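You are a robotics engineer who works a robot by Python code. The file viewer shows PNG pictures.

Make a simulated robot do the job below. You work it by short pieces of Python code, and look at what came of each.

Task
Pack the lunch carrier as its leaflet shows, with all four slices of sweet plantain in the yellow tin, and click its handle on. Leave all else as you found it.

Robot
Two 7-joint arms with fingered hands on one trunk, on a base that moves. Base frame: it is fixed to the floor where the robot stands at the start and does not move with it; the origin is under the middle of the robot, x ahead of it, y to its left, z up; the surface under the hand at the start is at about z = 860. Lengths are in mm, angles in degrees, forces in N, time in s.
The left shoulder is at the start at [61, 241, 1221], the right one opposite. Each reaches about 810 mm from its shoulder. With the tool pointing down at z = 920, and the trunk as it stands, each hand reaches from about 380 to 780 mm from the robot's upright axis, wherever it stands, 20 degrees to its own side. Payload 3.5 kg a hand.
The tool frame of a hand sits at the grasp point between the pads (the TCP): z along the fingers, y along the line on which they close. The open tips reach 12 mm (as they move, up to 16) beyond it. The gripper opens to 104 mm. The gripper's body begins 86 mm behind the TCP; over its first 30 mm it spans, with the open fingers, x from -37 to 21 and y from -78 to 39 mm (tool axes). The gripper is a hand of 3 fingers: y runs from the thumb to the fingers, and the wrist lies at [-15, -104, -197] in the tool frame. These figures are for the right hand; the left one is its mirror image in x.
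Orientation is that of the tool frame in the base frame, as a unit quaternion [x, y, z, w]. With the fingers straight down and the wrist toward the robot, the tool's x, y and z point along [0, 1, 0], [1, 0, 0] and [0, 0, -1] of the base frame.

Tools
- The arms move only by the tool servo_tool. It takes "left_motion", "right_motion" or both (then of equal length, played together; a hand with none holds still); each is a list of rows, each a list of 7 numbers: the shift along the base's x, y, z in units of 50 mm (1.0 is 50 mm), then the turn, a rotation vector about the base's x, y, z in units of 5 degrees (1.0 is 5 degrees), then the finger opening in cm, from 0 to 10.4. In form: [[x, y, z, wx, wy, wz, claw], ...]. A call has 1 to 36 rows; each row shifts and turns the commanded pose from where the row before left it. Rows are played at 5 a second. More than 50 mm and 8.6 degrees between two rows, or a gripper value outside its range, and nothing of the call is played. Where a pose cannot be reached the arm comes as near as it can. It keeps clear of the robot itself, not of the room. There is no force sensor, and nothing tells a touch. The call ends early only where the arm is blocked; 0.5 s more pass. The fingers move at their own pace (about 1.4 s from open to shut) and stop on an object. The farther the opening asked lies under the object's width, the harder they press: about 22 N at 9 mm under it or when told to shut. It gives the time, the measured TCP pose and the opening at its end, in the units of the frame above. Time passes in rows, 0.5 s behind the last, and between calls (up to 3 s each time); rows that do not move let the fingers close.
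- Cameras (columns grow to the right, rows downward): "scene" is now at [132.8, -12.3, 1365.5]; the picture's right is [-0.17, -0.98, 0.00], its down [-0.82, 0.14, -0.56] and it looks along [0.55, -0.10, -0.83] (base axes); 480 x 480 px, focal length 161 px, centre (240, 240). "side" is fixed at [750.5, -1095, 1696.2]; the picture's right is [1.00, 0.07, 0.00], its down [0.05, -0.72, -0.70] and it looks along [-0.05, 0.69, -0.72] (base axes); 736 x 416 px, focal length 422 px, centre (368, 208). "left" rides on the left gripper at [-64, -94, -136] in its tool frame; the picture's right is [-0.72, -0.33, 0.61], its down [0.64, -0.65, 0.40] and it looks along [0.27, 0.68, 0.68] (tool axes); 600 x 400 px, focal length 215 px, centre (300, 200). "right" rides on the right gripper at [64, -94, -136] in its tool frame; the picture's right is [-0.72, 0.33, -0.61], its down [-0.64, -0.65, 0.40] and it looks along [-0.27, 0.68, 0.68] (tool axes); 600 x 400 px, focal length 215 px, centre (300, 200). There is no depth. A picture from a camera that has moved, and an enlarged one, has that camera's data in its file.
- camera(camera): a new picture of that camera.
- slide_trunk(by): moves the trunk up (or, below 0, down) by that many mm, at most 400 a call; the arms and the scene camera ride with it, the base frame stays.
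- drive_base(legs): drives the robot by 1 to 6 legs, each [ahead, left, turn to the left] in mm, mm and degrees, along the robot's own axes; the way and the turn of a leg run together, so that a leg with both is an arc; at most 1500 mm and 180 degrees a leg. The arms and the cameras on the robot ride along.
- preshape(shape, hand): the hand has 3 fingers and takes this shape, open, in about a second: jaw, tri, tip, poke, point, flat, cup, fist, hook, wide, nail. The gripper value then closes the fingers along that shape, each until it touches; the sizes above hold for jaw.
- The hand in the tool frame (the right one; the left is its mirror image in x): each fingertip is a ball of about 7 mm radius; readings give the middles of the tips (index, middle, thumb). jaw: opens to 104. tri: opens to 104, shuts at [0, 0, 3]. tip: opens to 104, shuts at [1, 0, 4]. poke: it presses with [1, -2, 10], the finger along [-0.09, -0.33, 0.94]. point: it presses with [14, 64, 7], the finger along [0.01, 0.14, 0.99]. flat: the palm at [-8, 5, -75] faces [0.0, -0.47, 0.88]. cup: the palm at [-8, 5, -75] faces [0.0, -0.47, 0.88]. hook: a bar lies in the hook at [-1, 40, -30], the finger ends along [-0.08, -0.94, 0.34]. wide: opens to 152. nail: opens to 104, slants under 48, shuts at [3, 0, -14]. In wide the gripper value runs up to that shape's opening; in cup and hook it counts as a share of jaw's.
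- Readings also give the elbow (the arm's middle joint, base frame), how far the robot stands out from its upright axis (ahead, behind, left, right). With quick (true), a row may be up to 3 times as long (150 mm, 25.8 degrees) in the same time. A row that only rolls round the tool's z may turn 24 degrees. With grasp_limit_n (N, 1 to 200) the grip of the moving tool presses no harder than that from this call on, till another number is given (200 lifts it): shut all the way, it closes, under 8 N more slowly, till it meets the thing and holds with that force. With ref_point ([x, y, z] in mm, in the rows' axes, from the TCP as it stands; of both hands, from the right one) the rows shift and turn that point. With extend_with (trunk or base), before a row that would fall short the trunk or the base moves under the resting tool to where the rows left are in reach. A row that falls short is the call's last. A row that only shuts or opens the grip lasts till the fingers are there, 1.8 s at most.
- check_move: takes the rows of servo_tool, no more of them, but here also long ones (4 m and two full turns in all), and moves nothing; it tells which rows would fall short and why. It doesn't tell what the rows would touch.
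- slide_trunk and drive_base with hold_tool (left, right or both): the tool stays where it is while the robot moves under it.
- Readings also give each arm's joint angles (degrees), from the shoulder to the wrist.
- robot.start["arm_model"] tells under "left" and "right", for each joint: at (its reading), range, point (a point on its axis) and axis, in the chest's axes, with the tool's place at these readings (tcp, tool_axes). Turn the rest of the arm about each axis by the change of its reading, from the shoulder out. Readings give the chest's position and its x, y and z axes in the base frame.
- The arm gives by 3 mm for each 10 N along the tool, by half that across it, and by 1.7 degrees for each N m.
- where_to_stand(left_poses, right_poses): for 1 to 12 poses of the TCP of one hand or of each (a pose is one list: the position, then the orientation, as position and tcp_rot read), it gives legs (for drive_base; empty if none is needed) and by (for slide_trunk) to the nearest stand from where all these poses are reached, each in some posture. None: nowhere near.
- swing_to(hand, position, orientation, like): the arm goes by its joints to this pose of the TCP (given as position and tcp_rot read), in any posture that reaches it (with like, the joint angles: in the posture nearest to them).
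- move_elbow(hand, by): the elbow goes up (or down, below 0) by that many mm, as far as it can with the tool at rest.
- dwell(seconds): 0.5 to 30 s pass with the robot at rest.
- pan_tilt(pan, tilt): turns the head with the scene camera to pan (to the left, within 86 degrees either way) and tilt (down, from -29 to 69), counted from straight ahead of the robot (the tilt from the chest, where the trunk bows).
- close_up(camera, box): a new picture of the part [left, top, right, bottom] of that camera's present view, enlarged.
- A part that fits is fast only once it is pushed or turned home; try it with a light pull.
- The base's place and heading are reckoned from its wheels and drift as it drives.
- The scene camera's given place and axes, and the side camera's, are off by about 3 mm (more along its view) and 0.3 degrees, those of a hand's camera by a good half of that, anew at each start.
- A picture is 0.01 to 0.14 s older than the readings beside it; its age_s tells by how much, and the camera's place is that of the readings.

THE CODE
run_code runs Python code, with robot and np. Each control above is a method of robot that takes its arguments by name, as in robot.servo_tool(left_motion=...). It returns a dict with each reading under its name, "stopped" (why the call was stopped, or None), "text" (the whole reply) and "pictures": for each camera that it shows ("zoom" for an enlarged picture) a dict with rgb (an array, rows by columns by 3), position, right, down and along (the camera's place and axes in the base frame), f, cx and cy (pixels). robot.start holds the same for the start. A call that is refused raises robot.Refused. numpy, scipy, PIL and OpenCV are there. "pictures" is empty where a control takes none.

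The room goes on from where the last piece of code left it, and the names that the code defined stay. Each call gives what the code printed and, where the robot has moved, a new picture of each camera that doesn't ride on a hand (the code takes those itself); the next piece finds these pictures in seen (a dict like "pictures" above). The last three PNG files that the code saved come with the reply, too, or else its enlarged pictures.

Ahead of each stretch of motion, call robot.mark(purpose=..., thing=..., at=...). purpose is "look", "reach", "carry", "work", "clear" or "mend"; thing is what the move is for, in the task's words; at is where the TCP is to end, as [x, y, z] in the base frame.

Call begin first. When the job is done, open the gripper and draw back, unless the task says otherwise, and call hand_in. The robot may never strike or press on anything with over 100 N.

Request:
begin()

```text
The code runs in /workdir/runs/start0.
t: 0.0
left_position: [523.1, 42.4, 1112.6]
left_tcp_rot: [0.707, 0.707, 0.0, 0.0]
left_grip_width: 103.6
left_shape: jaw
left_fingertips: [[-5.5, 57.8, 2.8], [12.0, 59.1, 3.8], [-0.1, -58.6, 1.3]]
left_joint angles: [76.7, 9.0, -48.2, 101.3, 33.2, -115.1, 56.2]
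left_elbow: [349.9, 270.2, 1137.6]
right_position: [372.7, -336.7, 1030.0]
right_tcp_rot: [0.706, 0.708, 0.0, -0.001]
right_grip_width: 103.7
right_shape: jaw
right_fingertips: [[5.6, 58.2, 3.1], [-10.7, 59.3, 4.4], [-0.2, -59.0, 1.7]]
right_joint angles: [6.8, 60.2, 15.9, 143.8, 56.9, -95.4, 38.5]
right_elbow: [89.5, -506.4, 1079.6]
trunk travel left (down, up): [-317.0, 437.0]
robot x, y, heading: [2.2, 0.4, -0.3]
stands out: [600.0, 240.0, 330.0, 584.0]
chest position: [42.3, 0.7, 1223.0]
chest axes: [[0.9935, 0.0, -0.1141], [0.0, 1.0, 0.0], [0.1141, 0.0, 0.9935]]
head pan, tilt: [-10.0, 56.1]
at 0 s; pictures: scene, side
```

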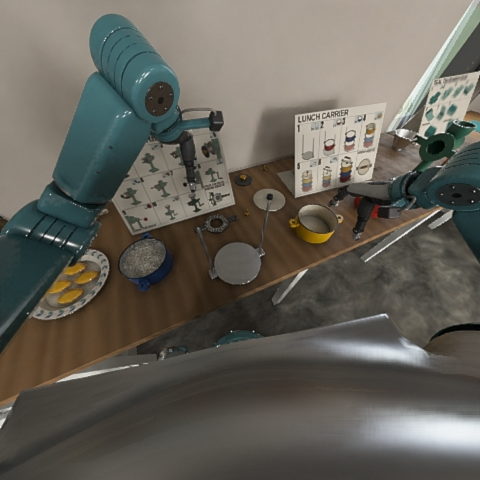

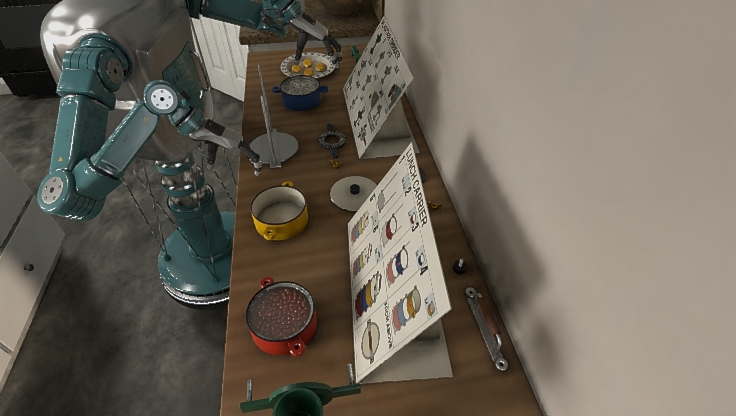

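```python
from PIL import Image
def save(p,name):
    Image.fromarray(np.asarray(p['rgb']).astype(np.uint8)).save(name)
print(robot.start.keys())
r=robot.close_up(camera='scene',box=[290,95,395,200])
print(r['text'])
print({k:v for k,v in r['pictures']['zoom'].items() if k!='rgb'}, r['pictures']['zoom']['rgb'].shape)
save(r['pictures']['zoom'],'a.png')
r=robot.close_up(camera='scene',box=[180,160,340,320]); save(r['pictures']['zoom'],'b.png')
r=robot.close_up(camera='side',box=[330,130,530,400]); save(r['pictures']['zoom'],'c.png')
```

```text
dict_keys(['stopped', 'text', 't', 'left_position', 'left_tcp_rot', 'left_grip_width', 'left_shape', 'left_fingertips', 'left_joint angles', 'left_elbow', 'right_position', 'right_tcp_rot', 'right_grip_width', 'right_shape', 'right_fingertips', 'right_joint angles', 'right_elbow', 'trunk travel left (down, up)', 'robot x, y, heading', 'stands out', 'chest position', 'chest axes', 'head pan, tilt', 'pictures', 'arm_model'])
4.57 times; it has an f, cx and cy of its own
{'position': array([ 132.8,  -12.3, 1365.5]), 'right': array([-0.1735, -0.9848,  0.    ]), 'down': array([-0.8171,  0.1439, -0.5582]), 'along': array([ 0.5498, -0.0968, -0.8297]), 'f': 737.5, 'cx': -228.6, 'cy': 662.9, 'age_s': 0.036} (480, 480, 3)
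at 0 s; pictures: a.png, b.png, c.png
```

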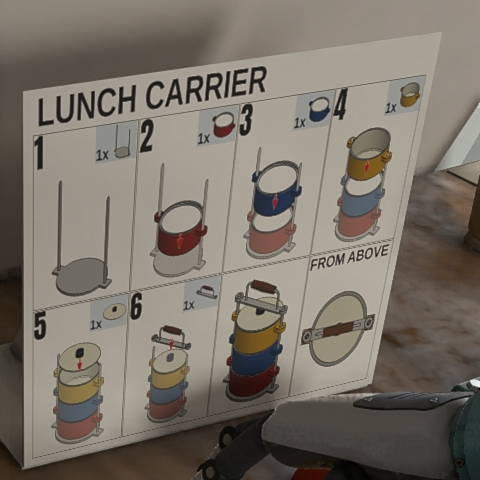

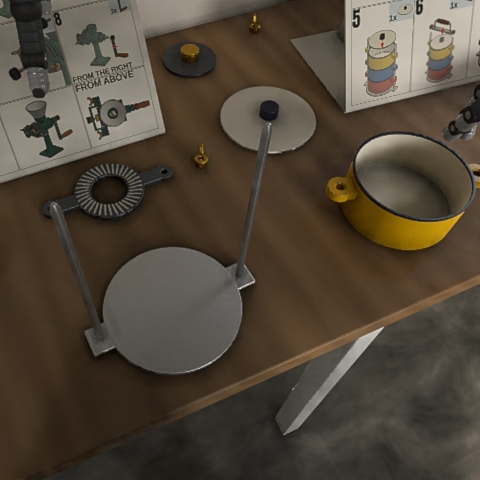

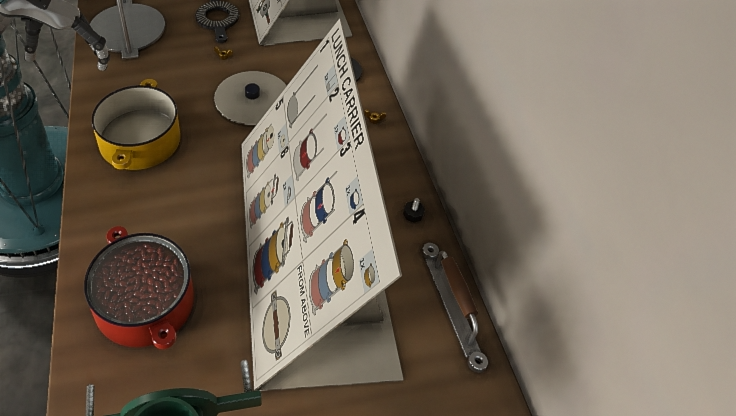

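```python
def cu(cam,box,name=None):
    r=robot.close_up(camera=cam,box=box)
    p=r['pictures']['zoom']
    if name: save(p,name)
    return p
p=cu('scene',[295,140,345,200],'a.png')
p=cu('scene',[335,135,385,190],'b.png')
p=cu('side',[440,250,540,380],'c.png')
print(robot.start['arm_model'])
for k,v in robot.start['pictures'].items():
    print(k,{a:b for a,b in v.items() if a!='rgb'})
```

```text
{'left': {'at': [76.74, 9.03, -48.18, 101.32, 33.16, -115.15, 56.21], 'range': [[-66.0, 170.0], [-23.0, 147.0], [-147.0, 147.0], [2.0, 144.0], [-164.0, 164.0], [-115.0, 115.0], [-172.0, 172.0]], 'point': [[20.0, 173.5, 0.0], [20.0, 240.5, 0.0], [107.0, 254.7, -20.5], [317.6, 266.7, -50.4], [352.7, 199.9, 5.0], [366.5, 57.5, 128.9], [404.4, 57.5, 89.0]], 'axis': [[0.0, -1.0, 0.0], [0.2294, 0.0, 0.9733], [-0.9613, -0.1569, 0.2265], [-0.0691, -0.6586, -0.7493], [-0.0729, 0.7525, -0.6546], [-0.602, -0.5565, -0.5726], [-0.6888, -0.0008, 0.7249]], 'slides': [False, False, False, False, False, False, False], 'tcp': [492.7, 42.6, -55.2], 'tool_axes': [[-0.0008, 1.0, 0.0004], [0.9935, 0.0008, 0.1138], [0.1138, 0.0005, -0.9935]]}, 'right': {'at': [6.81, 60.24, 15.94, 143.81, 56.91, -95.44, 38.51], 'range': [[-66.0, 170.0], [-23.0, 147.0], [-147.0, 147.0], [2.0, 144.0], [-164.0, 164.0], [-115.0, 115.0], [-172.0, 172.0]], 'point': [[20.0, -173.5, 0.0], [20.0, -240.5, 0.0], [25.3, -319.1, -44.6], [64.4, -506.3, -138.6], [131.4, -468.9, -84.9], [225.9, -351.5, 29.6], [263.8, -351.5, -10.3]], 'axis': [[0.0, -1.0, 0.0], [-0.9929, 0.0, -0.1186], [0.0588, -0.8682, -0.4928], [-0.3717, -0.4772, 0.7963], [0.4995, 0.6202, 0.6048], [0.4527, -0.7822, 0.4281], [0.6879, 0.0008, -0.7258]], 'slides': [False, False, False, False, False, False, False], 'tcp': [351.9, -336.2, -154.6], 'tool_axes': [[-0.001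, 1.0, 0.0002], [0.9936, 0.0009, 0.1125], [0.1125, 0.0003, -0.9936]]}}
scene {'position': array([ 132.8,  -12.3, 1365.5]), 'right': array([-0.1735, -0.9848,  0.    ]), 'down': array([-0.8171,  0.1439, -0.5582]), 'along': array([ 0.5498, -0.0968, -0.8297]), 'f': 161.3, 'cx': 240.0, 'cy': 240.0, 'age_s': 0.036}
right {'position': array([ 280.3, -272.2, 1165.2]), 'right': array([ 0.3264, -0.7201,  0.6123]), 'down': array([-0.6531, -0.6401, -0.4047]), 'along': array([ 0.6833, -0.2678, -0.6792]), 'f': 215.0, 'cx': 300.0, 'cy': 200.0, 'age_s': 0.037}
left {'position': array([ 430.4,  -20.5, 1247.5]), 'right': array([-0.326 , -0.7191, -0.6137]), 'down': array([-0.6527,  0.6408, -0.4043]), 'along': array([ 0.6839,  0.2687, -0.6782]), 'f': 215.0, 'cx': 300.0, 'cy': 200.0, 'age_s': 0.04}
side {'position': array([  750.5, -1095. ,  1696.2]), 'right': array([0.9975, 0.0705, 0.    ]), 'down': array([ 0.0506, -0.716 , -0.6963]), 'along': array([-0.0491,  0.6945, -0.7178]), 'f': 422.0, 'cx': 368.0, 'cy': 208.0, 'age_s': 0.029}
at 0 s; pictures: a.png, b.png, c.png
```

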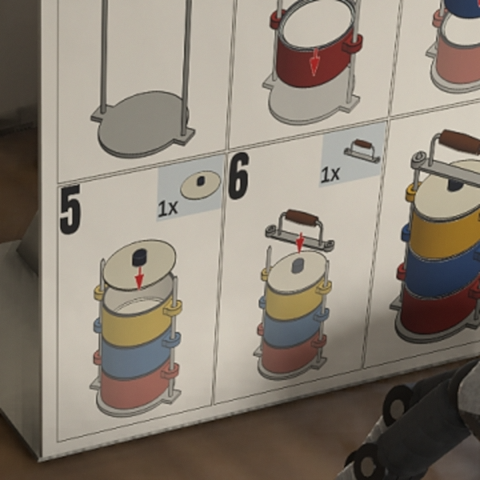

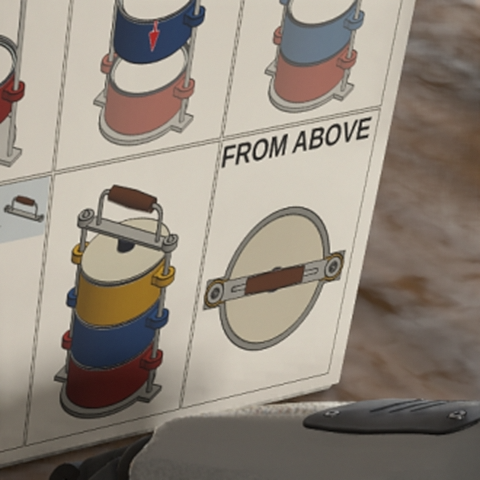

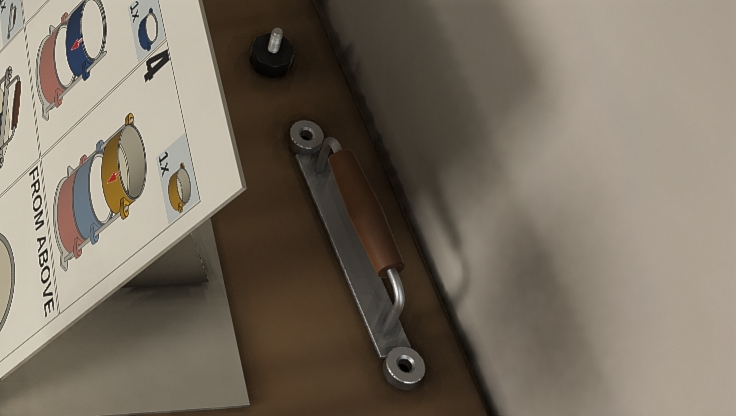

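```python
def cam(c,name=None):
    r=robot.camera(camera=c)
    p=r['pictures'][c]
    if name: save(p,name)
    return p
pl=cam('left','a.png'); pr=cam('right','b.png')
p=cu('scene',[20,220,190,330],'c.png')
```

```text
at 0 s; pictures: a.png, b.png, c.png
```

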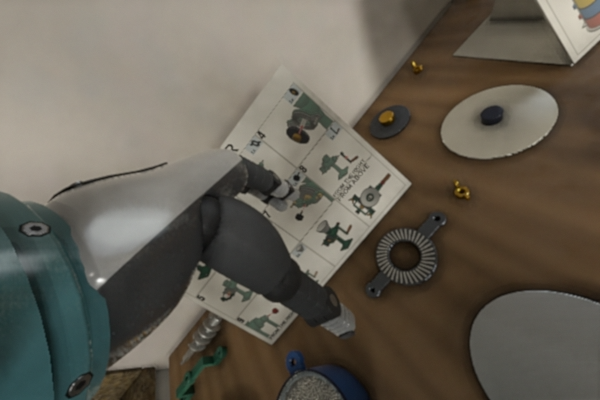

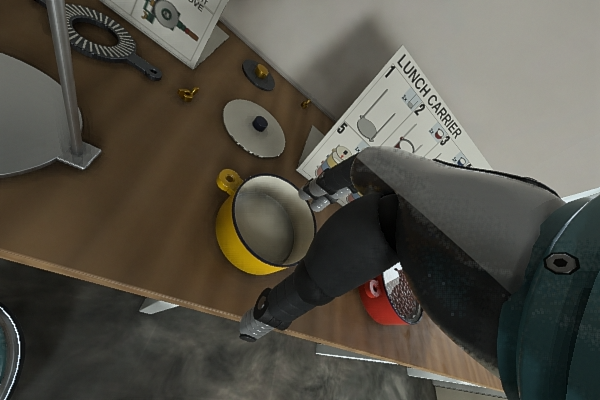

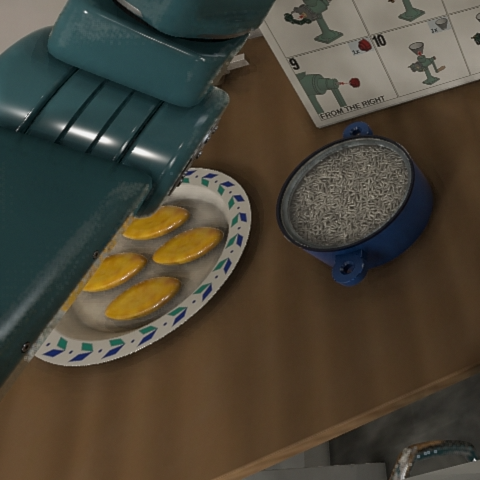

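```python
p1=cu('side',[255,40,375,115],'a.png')
p2=cu('side',[225,55,375,185],'b.png')
p3=cu('scene',[30,240,110,320],'c.png')
```

```text
at 0 s; pictures: a.png, b.png, c.png
```

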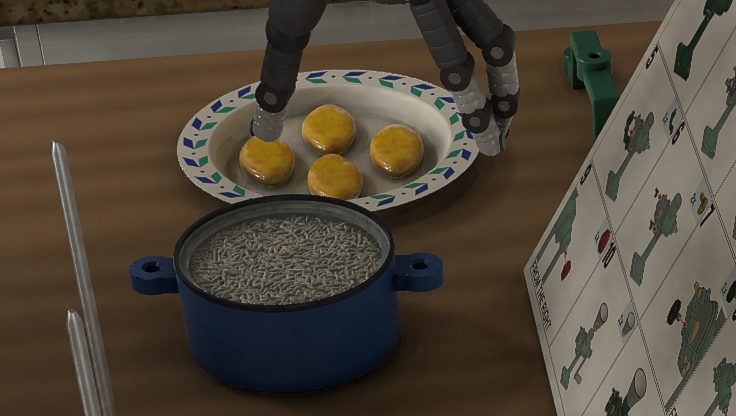

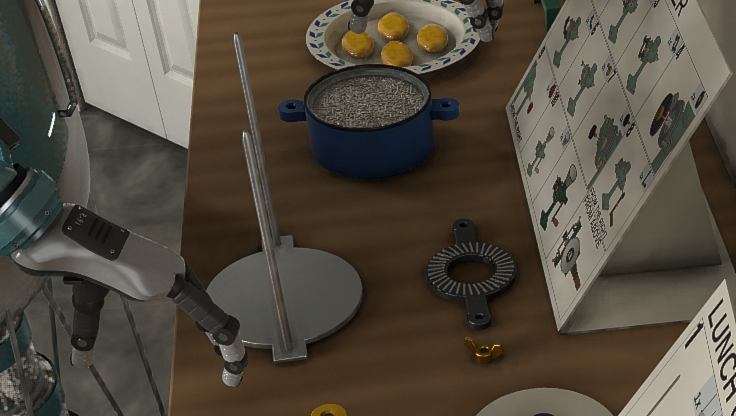

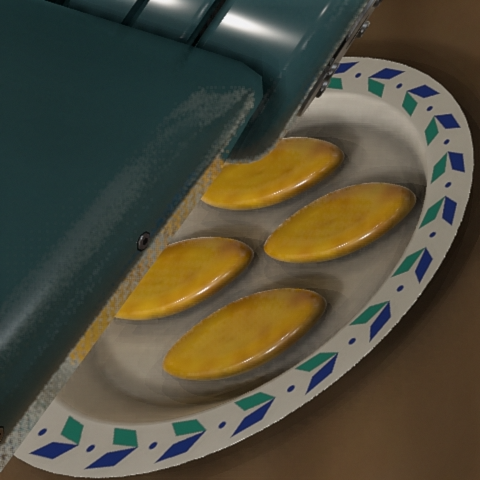

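```python
import cv2
from scipy.spatial.transform import Rotation as Rot
from scipy.optimize import least_squares
def ray(p,u,v):
    d=np.array(p['along'])+np.array(p['right'])*(u-p['cx'])/p['f']+np.array(p['down'])*(v-p['cy'])/p['f']
    return np.array(p['position'],float),d/np.linalg.norm(d)
def onz(p,u,v,z):
    o,d=ray(p,u,v); return o+d*(z-o[2])/d[2]
def proj(p,X):
    X=np.atleast_2d(X)-np.array(p['position'])
    zz=X@np.array(p['along'])
    return np.stack([p['cx']+p['f']*(X@np.array(p['right']))/zz,p['cy']+p['f']*(X@np.array(p['down']))/zz],1)
def tri(*obs):
    A=np.zeros((3,3));b=np.zeros(3);rs=[]
    for p,u,v in obs:
        o,d=ray(p,u,v);M=np.eye(3)-np.outer(d,d);A+=M;b+=M@o;rs.append((o,M))
    X=np.linalg.solve(A,b)
    return X.round(1),[round(float(np.linalg.norm(M@(X-o))),1) for o,M in rs]
sb=cu('scene',[180,160,340,320])
print('tipL',tri((sb,54,205),(p2,237,35)))
print('tipR',tri((sb,268,124),(p2,246,132)))
print('baseL',tri((sb,101,338),(p2,279,245)))
print('baseR',tri((sb,241,277),(p2,289,349)))
sc=cu('side',[330,130,530,400])
print('knob',tri((sb,268,108),(sc,252,88),(pr,260,122),(pl,492,114)))
print('yel ear',tri((sb,340,185),(sc,148,82),(pr,229,177)))
for nm,(u,v) in dict(h1=(431,250),h2=(478,361)).items(): print(nm,onz(sc,u,v,872))
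for nm,(u,v) in dict(r1=(118,233),r2=(164,334),y1=(148,82),y2=(121,158)).items(): print(nm,onz(sc,u,v,905))
print('leaflet corners',tri((sb,346,111),(sc,243,145)))
```

```text
tipL (array([ 351.7,   37.3, 1100.3]), [0.8, 0.8])
tipR (array([ 402. , -129.8, 1102.5]), [0.6, 0.6])
baseL (array([351.3,  37.1, 867.1]), [0.4, 0.4])
baseR (array([ 399. , -130.9,  869.4]), [1.6, 1.6])
knob (array([ 651.8, -232.4,  887.9]), [2.6, 1.3, 3.1, 0.9])
yel ear (array([ 470.9, -264. ,  920.1]), [3.0, 1.4, 3.4])
h1 [ 946.89424994 -547.89187167  872.        ]
h2 [ 991.17444319 -713.49971899  872.        ]
r1 [ 488.82888068 -572.75321084  905.        ]
r2 [ 584.26707192 -721.19512069  905.        ]
y1 [ 466.37786987 -249.8273714   905.        ]
y2 [ 459.82466043 -430.92150289  905.        ]
leaflet corners (array([ 648.2, -357. ,  869.4]), [0.5, 0.5])
at 0 s; pictures: 014_zoom.png, 015_zoom.png
```

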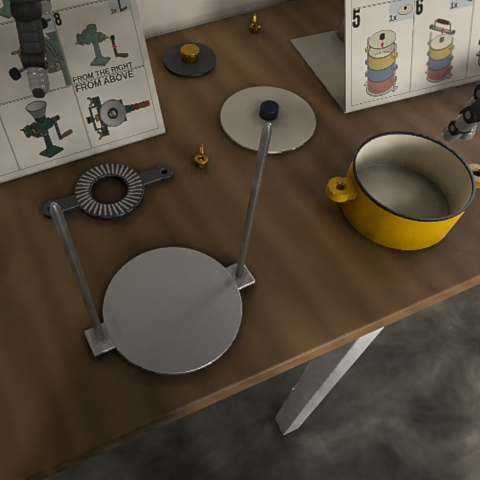

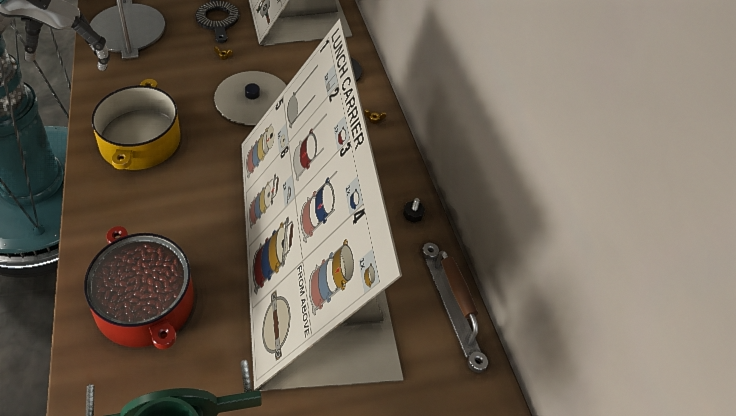

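```python
qy=cu('side',[225,165,385,255],'a.png')
qr=cu('side',[215,268,375,362],'b.png')
sy=cu('scene',[275,185,355,265],'c.png')
```

```text
at 0 s; pictures: a.png, b.png, c.png
```

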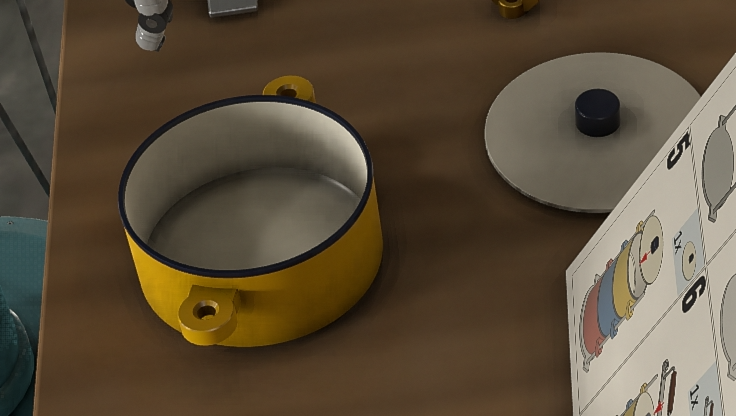

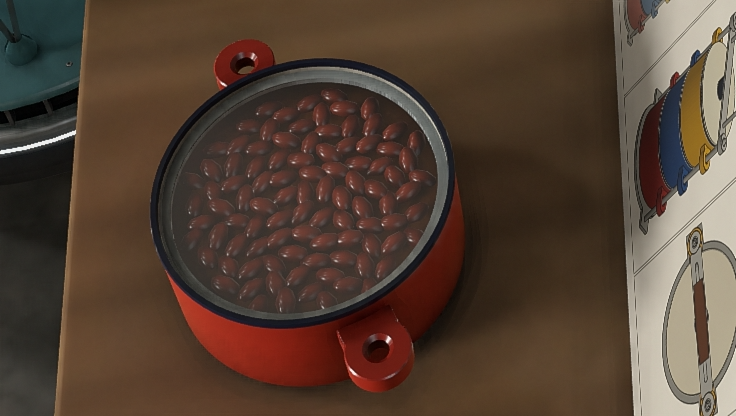

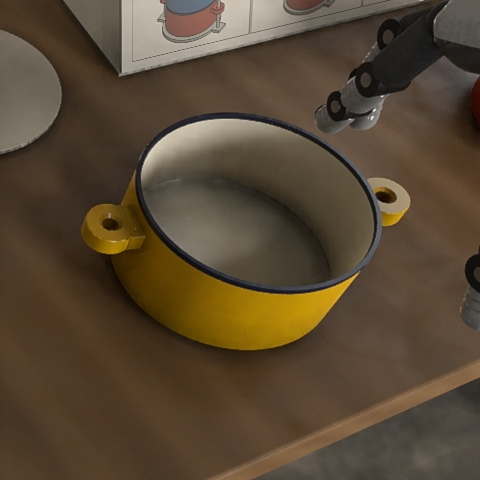

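```python
S0=robot.start['pictures']['scene']; D0=robot.start['pictures']['side']
def big(p,name,k=2,grid=None):
    im=cv2.resize(np.asarray(p['rgb']).astype(np.uint8),None,fx=k,fy=k,interpolation=cv2.INTER_CUBIC)
    Image.fromarray(im).save(name)
d1=cam('side'); s1=cam('scene')
big(d1,'a.png',2); big(s1,'b.png',2)
for uv in [(222,410),(235,240),(249,46)]: print('edge',onz(D0,*uv,860).round())
for uv in [(540,410),(470,260),(420,170)]: print('wall',onz(D0,*uv,860).round())
sl=cu('scene',[270,90,400,220],'c.png')
```

```text
edge [ 456. -835.  860.]
edge [ 360. -424.  860.]
edge [101. 667. 860.]
wall [1054. -792.  860.]
wall [ 957. -446.  860.]
wall [ 839. -115.  860.]
at 0 s; pictures: a.png, b.png, c.png
```

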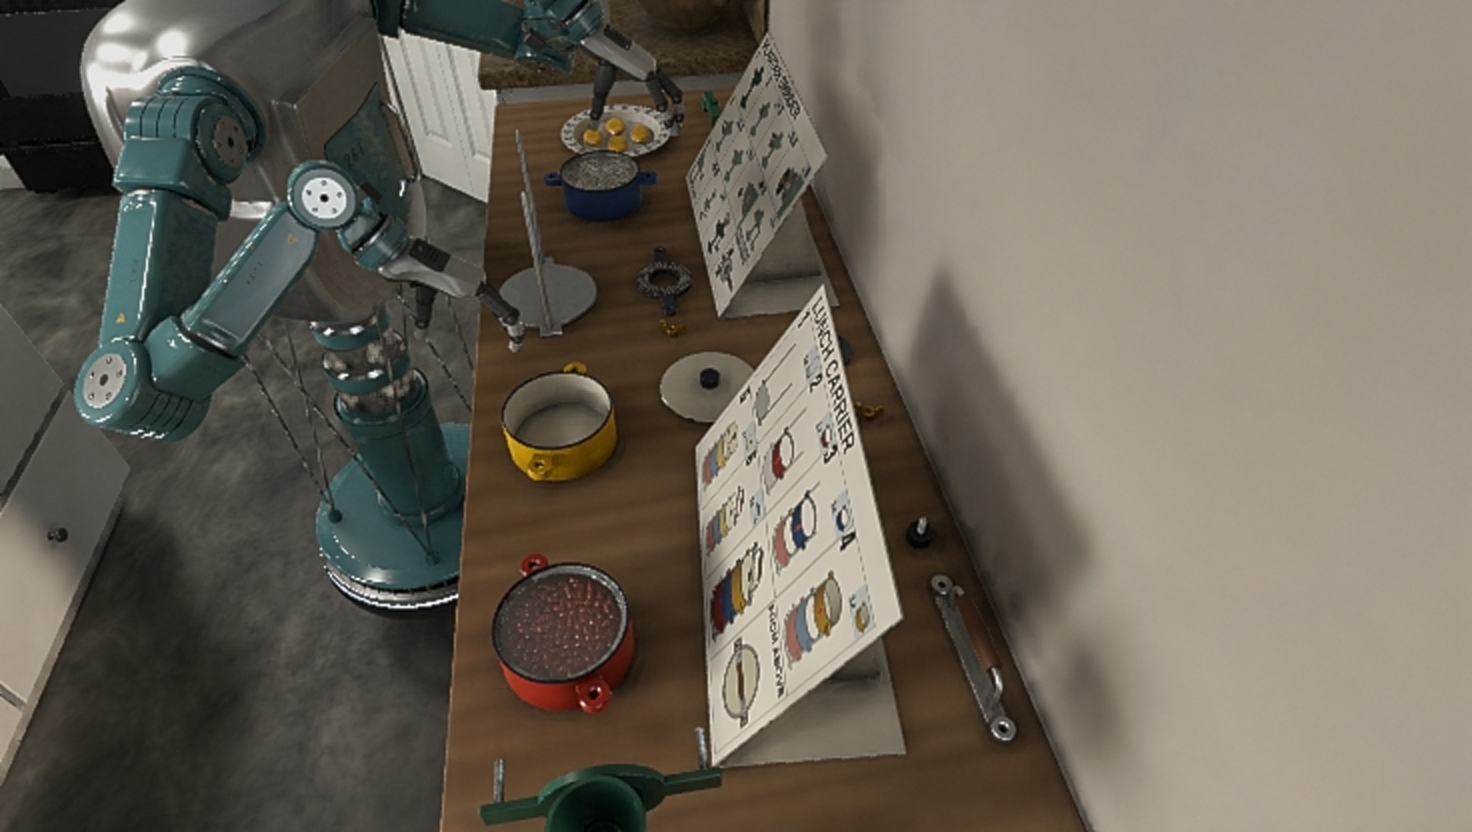

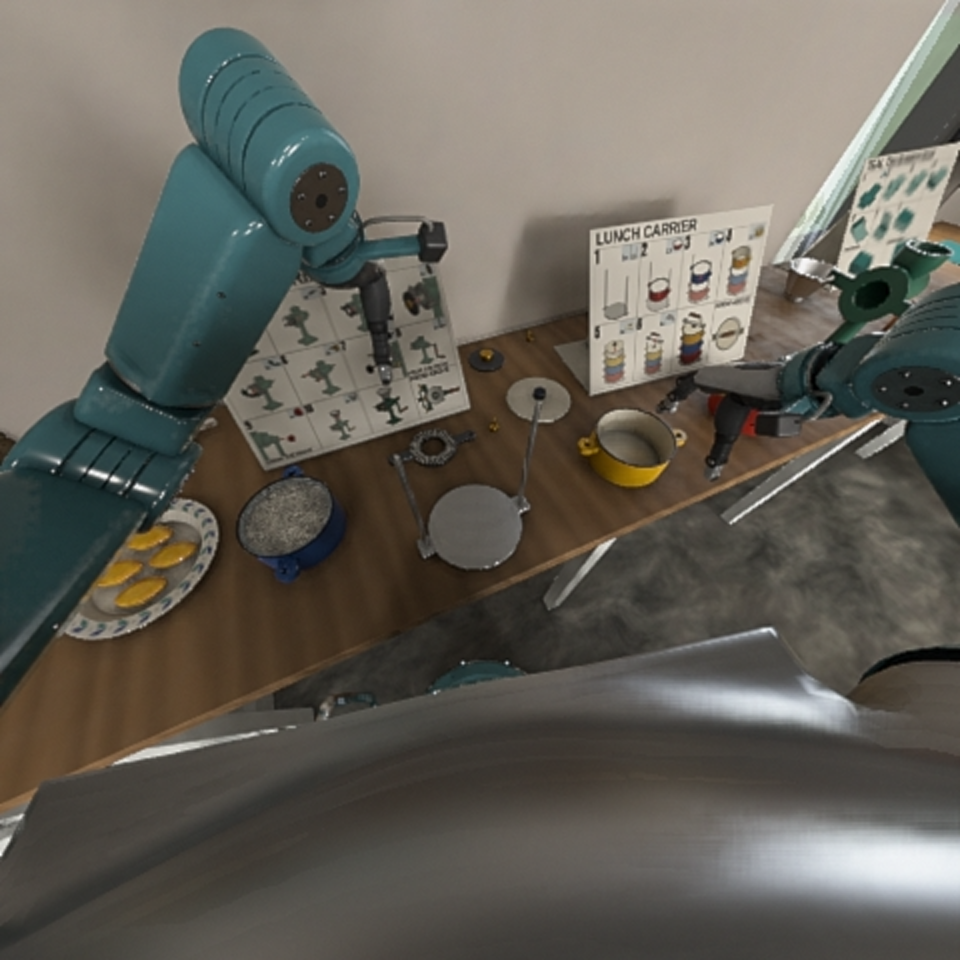

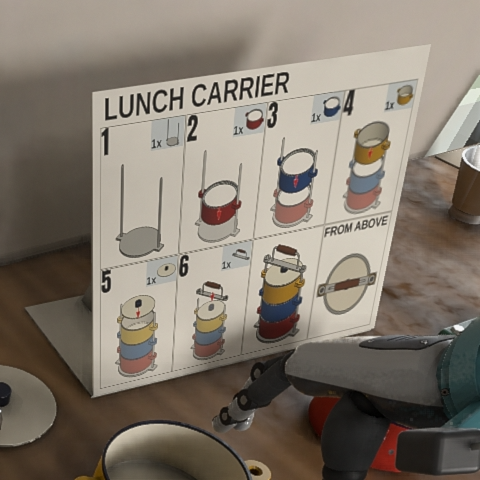

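```python
print('TL',tri((sl,93,92),(d1,411,143)))
print('TR',tri((sl,431,44),(d1,451,308.5)))
print('BL',tri((sl,92,397),(d1,348,225)))
print('BR',tri((sl,373,328),(d1,356,382.5)))
print('back foot',onz(d1,452.5,376.5,861),onz(sl,24,304,861))
print('other leaflet', tri((s1,235,204),(d1,359,158)), onz(d1,344,90,862), onz(s1,132,235,862))
print('legs',onz(s1,275,303,0),onz(s1,364,260,0),onz(s1,430,227,0))
# yellow ears
print('yL',tri((sy,111,223),(qy,288,92)))
print('yR',tri((sy,386,195),(qy,206,310)))
# frame close-ups
fa=cu('scene',[190,180,290,290],'a.png')
fb=cu('side',[235,55,335,175],'b.png')
fc=cu('scene',[105,225,185,305],'c.png')
```

```text
TL (array([ 794. , -335.6, 1128.9]), [3.4, 3.4])
TR (array([ 853.2, -750.5, 1132.2]), [1.4, 1.4])
BL (array([ 646.8, -356.4,  866.3]), [1.8, 1.8])
BR (array([ 704.7, -770.2,  873.1]), [0.6, 0.6])
back foot [ 893.78411564 -740.45927874  861.        ] [ 855.45172447 -334.15640116  861.        ]
other leaflet (array([651.4, -81.8, 869.2]), [0.5, 0.5]) [559.16715923 325.41894339 862.        ] [561.24596256 333.60775804 862.        ]
legs [ 384.35462371 -343.71102844    0.        ] [  611.46547225 -1282.27200186     0.        ] [  848.48661386 -2219.51912318     0.        ]
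yL (array([ 473.1, -268.8,  917. ]), [0.0, 0.0])
yR (array([ 464.3, -441.7,  918.8]), [0.7, 0.7])
at 0 s; pictures: a.png, b.png, c.png
```

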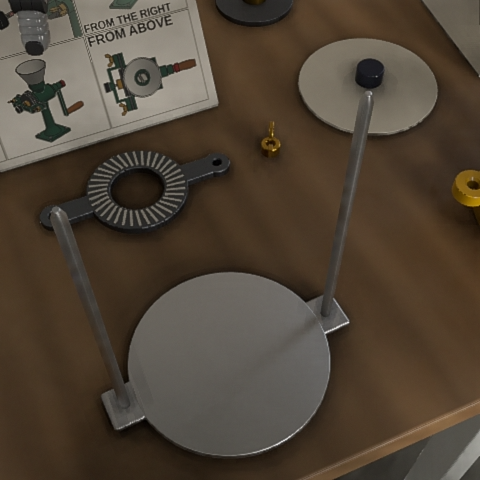

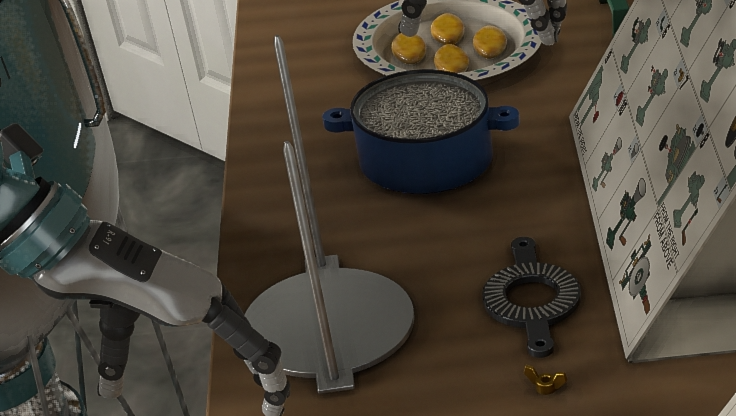

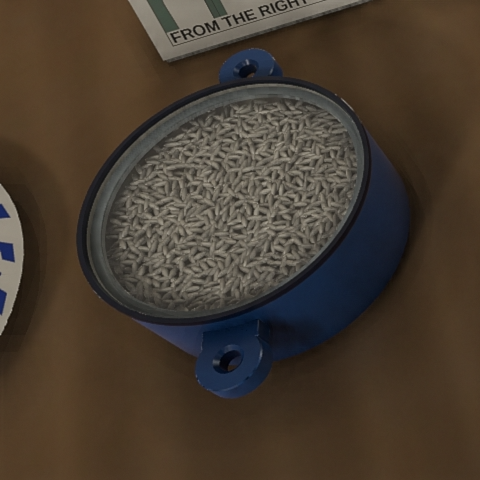

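```python
def circ(c,r,n=200,N=None):
    t=np.linspace(0,2*np.pi,n)
    return np.stack([c[0]+r*np.cos(t),c[1]+r*np.sin(t),np.full(n,c[2])],1)
def overlay(p,curves,name,k=2,pts=()):
    im=cv2.resize(np.asarray(p['rgb']).astype(np.uint8),None,fx=k,fy=k,interpolation=cv2.INTER_CUBIC)
    for C in curves:
        uv=proj(p,C)
        for u,v in uv:
            if abs(u)<1e4 and abs(v)<1e4: cv2.circle(im,(int(round(u*k)),int(round(v*k))),1,(0,255,0),-1)
    for X in pts:
        u,v=proj(p,X)[0]; cv2.drawMarker(im,(int(round(u*k)),int(round(v*k))),(255,0,255),cv2.MARKER_CROSS,10,1)
    Image.fromarray(im).save(name)
def fitcirc(obs,x0,fixz=None,fixr=None):
    def res(x):
        z=x[2] if fixz is None else fixz; r=x[3] if fixr is None else fixr
        out=[]
        for p,pts in obs:
            for u,v in pts:
                X=onz(p,u,v,z); out.append(np.hypot(X[0]-x[0],X[1]-x[1])-r)
        return np.array(out)
    s=least_squares(res,x0,loss='soft_l1'); return s.x.round(1),np.abs(s.fun).max().round(1)
print('yellow outer',fitcirc([(qy,[(119,200),(243,96),(374,175),(222,277),(300,103),(160,126),(150,258),(330,241)]),(sy,[(134,182),(215,113),(382,225),(290,294),(320,141),(180,261)])],[468,-355,925,68]))
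print('blue ears',tri((fc,229,360),(p1,149,268)),tri((fc,248,68),(p1,421,262)))
print('blue outer',fitcirc([(p1,[(174,252),(285,195),(395,250),(285,312)]),(fc,[(77,245),(270,77),(371,150),(180,324)])],[400,270,925,68]))
print('red',fitcirc([(qr,[(151,218),(325,59),(457,172),(282,328),(200,110),(415,275)])],[540,-660,927,68],fixz=927))
print('red ears',onz(qr,245,63,918),onz(qr,378,348,918))
print('tips',tri((fa,56,210),(fb,278,38)),tri((fa,368,92),(fb,287,143)))
print('bases',tri((fa,125,403),(fb,321,264)),tri((fa,328,314),(fb,335,377)))
print('plate disk',fitcirc([(fa,[(127,365),(230,272),(330,360),(230,456)]),(fb,[(414,312),(330,267),(360,366),(260,296)])],[376,-46,868,70]))
print('lid',fitcirc([(fa,[(298,82),(365,38),(437,90),(375,134)]),(qy,[(485,132),(600,52),(590,211),(520,75)])],[650,-230,868,68]))
print('knob top',tri((fa,370,68),(qy,597,100)))
# slices
for nm,a,b in [('near',(245,332),(267,157)),('right',(340,220),(335,175)),('far',(275,170),(397,148)),('left',(175,277),(329,126))]:
    print(nm,tri((p3,*a),(p1,*b)))
```

```text
yellow outer (array([ 468.2, -354.7,  928. ,   71.2]), np.float64(3.4))
blue ears (array([327. , 231.6, 914.5]), [0.9, 0.9]) (array([500.5, 246.9, 916.4]), [0.1, 0.1])
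blue outer (array([414.8, 240.5, 924.6,  71.3]), np.float64(2.9))
red (array([ 539.9, -655.3,  927. ,   70.4]), np.float64(0.7))
red ears [ 492.59688937 -584.04931502  918.        ] [ 586.30433317 -727.11806773  918.        ]
tips (array([ 351.8,   37.4, 1100.4]), [1.1, 1.1]) (array([ 401.8, -130. , 1102.9]), [1.1, 1.1])
bases (array([350.3,  36.3, 870. ]), [0.6, 0.6]) (array([ 399.8, -130.5,  870.5]), [1.4, 1.4])
plate disk (array([375.5, -45.9, 869.4,  78.6]), np.float64(2.1))
lid (array([ 655.4, -236.9,  869.6,   71.1]), np.float64(1.0))
knob top (array([ 652.9, -235.5,  891.7]), [0.3, 0.3])
near (array([352.6, 467.4, 868.3]), [0.0, 0.0])
right (array([407.1, 439.6, 870.4]), [0.6, 0.6])
far (array([444.9, 486. , 868.9]), [0.1, 0.1])
left (array([389.7, 514.9, 868.8]), [0.7, 0.7])
at 0 s; pictures: none, as the robot has not moved
```

```python
AM=robot.start['arm_model']
def fk_chest(hand,q):
    m=AM[hand]; R=np.eye(3); t=np.zeros(3); pts=[]
    for i in range(7):
        p=np.array(m['point'][i]); a=np.array(m['axis'][i]); a=a/np.linalg.norm(a)
        pts.append(R@p+t)
        Ri=Rot.from_rotvec(a*np.radians(q[i]-m['at'][i])).as_matrix()
        t=R@(p-Ri@p)+t; R=R@Ri
    return R@np.array(m['tcp'])+t, R@np.array(m['tool_axes']).T, np.array(pts)
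def Rz(d): return Rot.from_euler('z',d,degrees=True).as_matrix()
R0=np.array([[0,1,0],[1,0,0],[0,0,-1.]]).T
def Rdown(yaw): return Rz(yaw)@R0
def chest(x,y,h,dz=0,bow=6.55):
    return np.array([x,y,0])+Rz(h)@np.array([40.1,0,1223+dz]), Rz(h)@Rot.from_euler('y',bow,degrees=True).as_matrix()
def ik(hand,P,R,ch,q0=None,w=0.02):
    c,Rc=ch; Pc=Rc.T@(np.array(P)-c); Rr=Rc.T@R
    rg=np.array(AM[hand]['range']); mid=rg.mean(1); half=(rg[:,1]-rg[:,0])/2
    q0=np.clip(np.array(AM[hand]['at'] if q0 is None else q0,float),rg[:,0]+1,rg[:,1]-1)
    def res(q):
        p,Rt,_=fk_chest(hand,q)
        return np.r_[p-Pc,Rot.from_matrix(Rt@Rr.T).as_rotvec()*300,((q-mid)/half)**3*w*20]
    s=least_squares(res,q0,bounds=(rg[:,0],rg[:,1]),max_nfev=60)
    p,Rt,pts=fk_chest(hand,s.x)
    return s.x,np.linalg.norm(s.fun[:6]),(Rc@pts.T).T+c,np.minimum(s.x-rg[:,0],rg[:,1]-s.x).min()
TY=13.3
def T2B(u,v): return (Rz(TY)@np.array([u,v,0]))[:2]
def B2T(P): return Rz(-TY)@np.array(P,float)
for h in ['left','right']:
    pts=np.array(AM[h]['point']); print(np.linalg.norm(pts[3]-pts[1]),np.linalg.norm(pts[5]-pts[3]))
poses=[('red','right',[540,-655,915],33),('frHi','right',[376,-46,1115],16.4),('frLo','right',[376,-46,920],16.4),('yel','right',[468,-355,915],-3),('lid','right',[654,-236,885],13),
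('blue','left',[414,240,915],-85),('LfrHi','left',[376,-46,1115],16.4),('LfrLo','left',[376,-46,985],16.4),('slice','left',[390,515,870],10)]
for (u,v,h,dz) in [(0,0,0,0),(-60,-200,13.3,100),(-60,-200,25,100),(-80,-130,13.3,100),(-80,-180,20,150)]:
    x,y=T2B(u,v); ch=chest(x,y,h,dz); print('stand',u,v,h,dz,(round(x),round(y)))
    for nm,hand,P,yaw in poses:
        q,e,pts,m=ik(hand,P,Rdown(yaw),ch)
        print('  ',nm,q.round(),round(e,1),round(m),'elbow',pts[3].round())
```

```text
302.9725400098168 279.82912643254275
303.03623545708194 279.8866377660784
stand 0 0 0 0 (0, 0)
   red [ 73.  51. -17.  11.  71. -75. -86.] 44.2 9 elbow [ 251. -470. 1168.]
   frHi [118.  30. -89. 134.  74. -85.  90.] 0.0 10 elbow [ 317. -367. 1320.]
   frLo [  48.   26.  -67.  133.   18. -100.   62.] 0.0 11 elbow [ 255. -350. 1016.]
   yel [ 18.  59. -16. 119.  40. -72.  38.] 0.0 25 elbow [ 119. -496. 1068.]
   lid [ 62.  30. -52.  67.  47. -57.  15.] 0.0 53 elbow [ 294. -373. 1081.]
   blue [ 45.  60. -45. 107.  95. -71. -52.] 0.0 37 elbow [ 181.  491. 1100.]
   LfrHi [129.  -1. -97. 110.  88. -94. 125.] 0.0 21 elbow [ 316.  207. 1380.]
   LfrLo [ 102.   -3. -101.  113.   63. -102.  131.] 0.0 13 elbow [ 359.  198. 1244.]
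   slice [-16.  48.  28. 109.  48. -64.   7.] 0.0 35 elbow [  10.  472. 1032.]
stand -60 -200 13.3 100 (-12, -208)
   red [ 10.  49.  15.  69.  74. -65. -51.] 0.0 50 elbow [ 193. -647. 1131.]
   frHi [ 107.    2. -101.  109.   61.  -87.  108.] 0.0 25 elbow [ 387. -342. 1372.]
   frLo [ 36.  -1. -68.  95.  -6. -91.  65.] 0.0 22 elbow [ 249. -363. 1064.]
   yel [ 11.  35. -28. 120.   4. -82.  54.] 0.0 24 elbow [ 183. -575. 1068.]
   lid [ 52.  16. -49.  58.  21. -53.  35.] 0.0 39 elbow [ 334. -439. 1127.]
   blue [  63.   37.  -58.   38.  102.  -85. -107.] 0.0 30 elbow [ 171.  247. 1192.]
   LfrHi [  87.   28.  -83.  130.   48. -105.   97.] 0.0 10 elbow [ 234.  214. 1278.]
   LfrLo [ 59.  28. -82. 123.  20. -99.  87.] 0.0 16 elbow [ 184.  203. 1155.]
   slice [ 57.  42. -27.  11.  87. -43. -63.] 24.6 9 elbow [ 137.  272. 1193.]
stand -60 -200 25 100 (-12, -208)
   red [  1.  36.  53.  74.  58. -81. -61.] 0.0 34 elbow [ 220. -583. 1091.]
   frHi [ 107.   14. -101.  120.   61.  -93.  116.] 0.0 22 elbow [ 431. -319. 1370.]
   frLo [ 24.   4. -53. 106. -16. -95.  58.] 0.0 20 elbow [ 238. -355. 1037.]
   yel [ -8.  39. -10. 128.   3. -81.  58.] 0.0 16 elbow [ 193. -585. 1085.]
   lid [ 41.  34. -42.  76.  22. -58.  44.] 0.0 57 elbow [ 358. -469. 1117.]
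   blue [  75.   13.  -73.   11.  107.  -85. -119.] 20.3 9 elbow [ 179.  189. 1217.]
   LfrHi [  86.   14.  -82.  119.   46. -101.   88.] 0.0 14 elbow [ 187.  202. 1269.]
   LfrLo [ 48.  12. -70. 112.  10. -98.  65.] 0.0 17 elbow [ 112.  154. 1102.]
   slice [ 64.  28. -21.  11.  67. -41. -58.] 50.1 9 elbow [ 104.  257. 1196.]
stand -80 -130 13.3 100 (-48, -145)
   red [ 37.  51.   8.  32.  72. -69. -74.] 0.0 30 elbow [ 238. -567. 1174.]
   frHi [ 96.  17. -91. 118.  52. -94.  97.] 0.0 21 elbow [ 369. -356. 1318.]
   frLo [ 30.   8. -57. 104.  -6. -88.  54.] 0.0 27 elbow [ 201. -350. 1050.]
   yel [  9.  39. -17. 114.  12. -74.  45.] 0.0 30 elbow [ 143. -535. 1081.]
   lid [ 57.  21. -52.  49.  34. -45.  26.] 0.0 44 elbow [ 314. -398. 1149.]
   blue [  65.   31.  -63.   40.  103.  -80. -100.] 0.0 35 elbow [ 158.  287. 1191.]
   LfrHi [  84.   13.  -80.  116.   44. -108.   94.] 0.0 7 elbow [ 232.  211. 1260.]
   LfrLo [  53.   12.  -74.  109.   13. -102.   79.] 0.0 13 elbow [ 166.  191. 1121.]
   slice [ 59.  36. -26.  12.  78. -42. -55.] 0.1 10 elbow [ 125.  316. 1188.]
stand -80 -180 20 150 (-36, -194)
   red [  9.  49.  20.  51.  79. -61. -66.] 0.0 49 elbow [ 217. -607. 1182.]
   frHi [  84.   15.  -89.  115.   41. -100.   99.] 0.0 15 elbow [ 393. -346. 1305.]
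   frLo [ 32.   8. -63.  94.  -8. -84.  67.] 0.0 31 elbow [ 240. -367. 1103.]
   yel [  0.  35. -17. 113.   2. -70.  53.] 0.0 31 elbow [ 158. -556. 1117.]
   lid [ 49.  22. -48.  49.  25. -42.  35.] 0.0 45 elbow [ 331. -415. 1173.]
   blue [  70.   15.  -78.   11.  115.  -79. -120.] 30.2 9 elbow [ 173.  195. 1244.]
   LfrHi [  64.   13.  -70.  116.   26. -107.   75.] 0.0 8 elbow [ 166.  180. 1218.]
   LfrLo [ 55.  16. -82. 105.  14. -89.  80.] 0.0 26 elbow [ 132.  181. 1177.]
   slice [ 58.  30. -25.  11.  77. -35. -60.] 59.8 9 elbow [ 100.  263. 1224.]
at 0 s; pictures: none, as the robot has not moved
```

```python
for uv in [(64,234),(50,270),(0,395),(30,190),(244,100),(200,60)]: 
    X=onz(D0,*uv,0); print(uv,X.round(),B2T(X).round())
for uv in [(160,260),(200,305)]: print('base',onz(D0,*uv,100).round())
p=cu('side',[0,100,260,416],'a.png')
def quat(R): return Rot.from_matrix(R).as_quat()
print(robot.where_to_stand(right_poses=[[540,-655,915,*quat(Rdown(33))],[376,-46,1115,*quat(Rdown(16.4))],[376,-46,920,*quat(Rdown(16.4))],[468,-355,915,*quat(Rdown(-3))],[654,-236,885,*quat(Rdown(13))]],left_poses=[[414,240,915,*quat(Rdown(-85))],[376,-46,1115,*quat(Rdown(16.4))],[376,-46,985,*quat(Rdown(16.4))]])['text'])
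```

```text
(64, 234) [-954.  242.    0.] [-873.  455.    0.]
(50, 270) [-890.   14.    0.] [-863.  218.    0.]
(0, 395) [-731. -573.    0.] [-843. -390.    0.]
(30, 190) [-1345.   553.     0.] [-1182.   848.     0.]
(244, 100) [-366. 1599.    0.] [  12. 1640.    0.]
(200, 60) [-911. 2191.    0.] [-383. 2342.    0.]
base [-311.   40.  100.]
base [ -40. -182.  100.]
legs: [[0.0, -150.0, 0.0], [0.0, 0.0, 15.0]]
by: 0.0
at 0 s; pictures: scene, side, a.png
```

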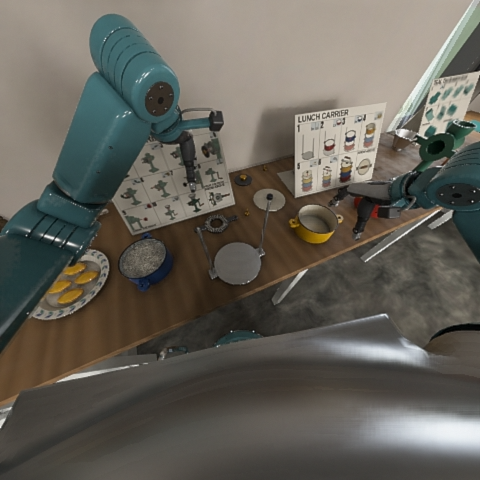

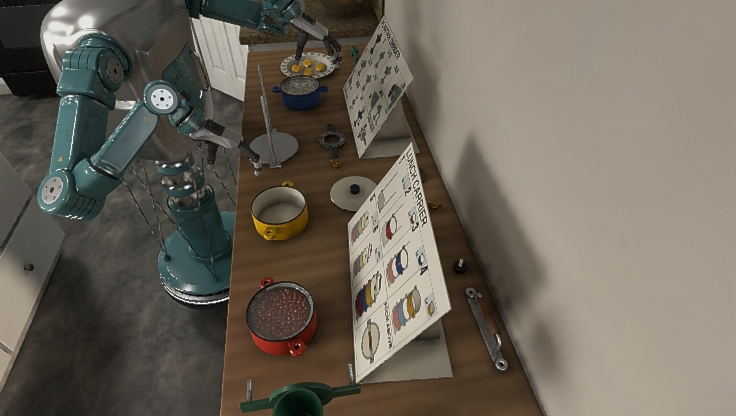

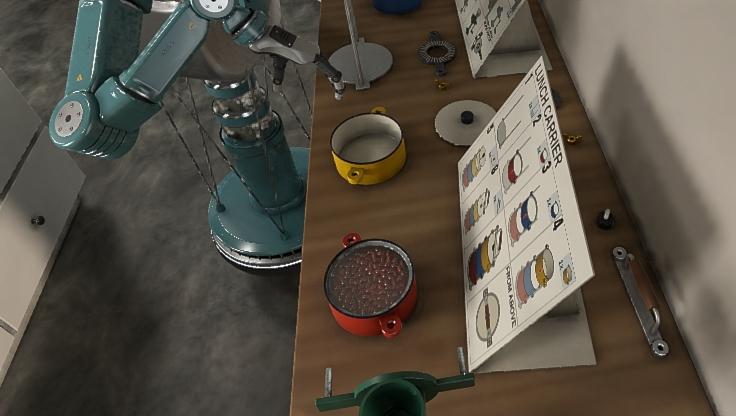

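```python
ra=cu('right',[180,80,360,280],'a.png')
rb=cu('right',[0,20,240,180],'b.png')
la=cu('left',[350,70,590,310],'c.png')
```

```text
at 0 s; pictures: a.png, b.png, c.png
```

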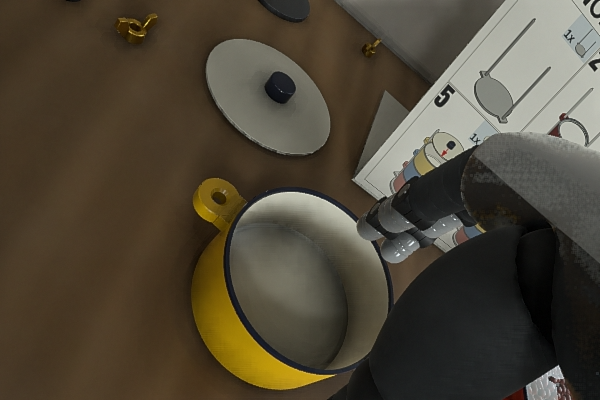

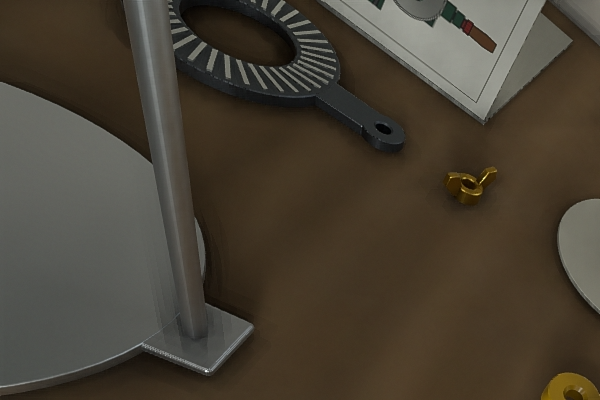

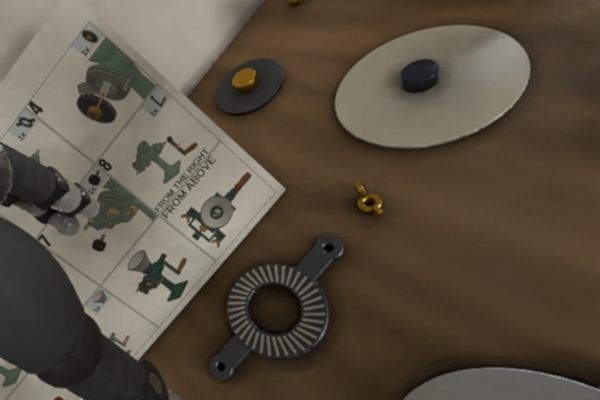

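```python
def corr(p,d):
    # d: 3 shift (camera axes), 3 rotvec deg (camera axes)
    M=np.array([p['right'],p['down'],p['along']],float).T
    U,_,Vt=np.linalg.svd(M); M=U@Vt
    q=dict(p); q['position']=np.array(p['position'])+M@np.array(d[:3])
    M2=M@Rot.from_rotvec(np.radians(d[3:])).as_matrix()
    q['right'],q['down'],q['along']=M2.T
    return q
PT={'ringR':[('right',rb,383,128),('left',la,328,247),('scene',fa,217,161),('side',fb,541,343)],
'ringL':[('left',la,221,367),('side',fb,523,244)],
'knob':[('right',ra,281,84),('left',la,420,71),('scene',fa,370,68),('side',qy,597,100)],
'nut':[('right',rb,468,182),('left',la,370,202),('scene',fa,270,143),('side',fb,545,378)],
'yL':[('right',ra,219,196),('scene',sy,111,223),('side',qy,288,92)],
'yR':[('scene',sy,386,195),('side',qy,206,310)],
'baseR':[('right',rb,195,333),('scene',fa,328,314),('side',fb,335,377)],
'baseL':[('scene',fa,125,403),('side',fb,321,264)],
'tipL':[('scene',fa,55,208),('side',fb,278,38)],
'tipR':[('scene',fa,368,91),('side',fb,287,143)],
'corner':[('right',rb,484,123),('left',la,286,189),('scene',fa,218,105),('side',fb,627,359)],
'b1':[('scene',fc,229,360),('side',p1,149,268)],
'b2':[('scene',fc,248,68),('side',p1,421,262)],
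'tab':[('right',rb,253,326),('scene',fa,348,319),('side',fb,352,385)],
'tab2':[('right',rb,210,369),('scene',fa,324,332),('side',fb,319,388)],
}
names=list(PT); cams=['scene','side','left','right']
X0=np.array([tri(*[(p,u,v) for c,p,u,v in PT[n]])[0] for n in names])
sig={'scene':[2,2,4,.2,.2,.2],'side':[2,2,4,.2,.2,.2],'left':[1.1,1.1,2.2,.12,.12,.12],'right':[1.1,1.1,2.2,.12,.12,.12]}
def res(x):
    d={c:x[6*i:6*i+6] for i,c in enumerate(cams)}; X=x[24:].reshape(-1,3); out=[]
    for n,Xi in zip(names,X):
        for c,p,u,v in PT[n]: out+=list((proj(corr(p,d[c]),Xi)[0]-[u,v])/1.0)
    for c in cams: out+=list(d[c]/np.array(sig[c]))
    return np.array(out)
s=least_squares(res,np.r_[np.zeros(24),X0.ravel()],loss='soft_l1')
CAL={c:s.x[6*i:6*i+6] for i,c in enumerate(cams)}
for c in cams: print(c,CAL[c].round(2))
for n,X in zip(names,s.x[24:].reshape(-1,3)): print(n,X.round(1))
print(np.abs(s.fun).max())
C=lambda p,c: corr(p,CAL[c])
print('yellow outer',fitcirc([(C(qy,'side'),[(119,200),(243,96),(374,175),(222,277)]),(C(sy,'scene'),[(134,182),(215,113),(382,225),(290,294)]),(C(ra,'right'),[(223,260),(290,187),(393,290),(320,374)])],[468,-355,925,68]))
print('lid',fitcirc([(C(fa,'scene'),[(298,82),(365,38),(437,90),(375,134)]),(C(qy,'side'),[(485,132),(600,52),(590,211),(520,75)]),(C(la,'left'),[(335,103),(470,25),(530,67),(400,147)]),(C(ra,'right'),[(206,65),(240,39),(330,125),(298,154)])],[650,-230,868,68]))
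print('red',fitcirc([(C(qr,'side'),[(151,218),(325,59),(457,172),(282,328),(200,110),(415,275)])],[540,-660,927,68],fixz=926))
print('red ears',onz(C(qr,'side'),245,63,916),onz(C(qr,'side'),378,348,916))
```

```text
scene [-0.23  0.31  3.93 -0.   -0.28  0.24]
side [ 0.11 -0.83  0.87  0.05 -0.02  0.23]
left [-0.33  0.49  1.61 -0.04 -0.04  0.02]
right [ 1.14  0.56 -0.22 -0.01  0.09 -0.03]
ringR [574.5 -64.8 871.1]
ringL [538.3  86.  870.3]
knob [ 652.  -231.5  890.1]
nut [ 585.1 -117.9  875. ]
yL [ 472.  -263.9  916.3]
yR [ 463.  -435.9  916.8]
baseR [ 398.  -126.1  871.8]
baseL [350.7  38.7 872.3]
tipL [ 352.6   39.  1102.3]
tipR [ 401.3 -126.6 1103.4]
corner [653.4 -79.5 866.9]
b1 [328.2 232.2 917.5]
b2 [501.3 248.1 918. ]
tab [ 416.5 -134.4  870.7]
tab2 [ 389.9 -140.   867.4]
25.003692122802192
yellow outer (array([ 467.7, -350.2,  927.2,   71.1]), np.float64(1.3))
lid (array([ 654.1, -232.7,  868.5,   70.5]), np.float64(0.9))
red (array([ 538.1, -651.8,  924.9,   70.7]), np.float64(0.8))
red ears [ 490.41870646 -579.49654461  916.        ] [ 584.21729472 -723.58747032  916.        ]
at 0 s; pictures: none, as the robot has not moved
```

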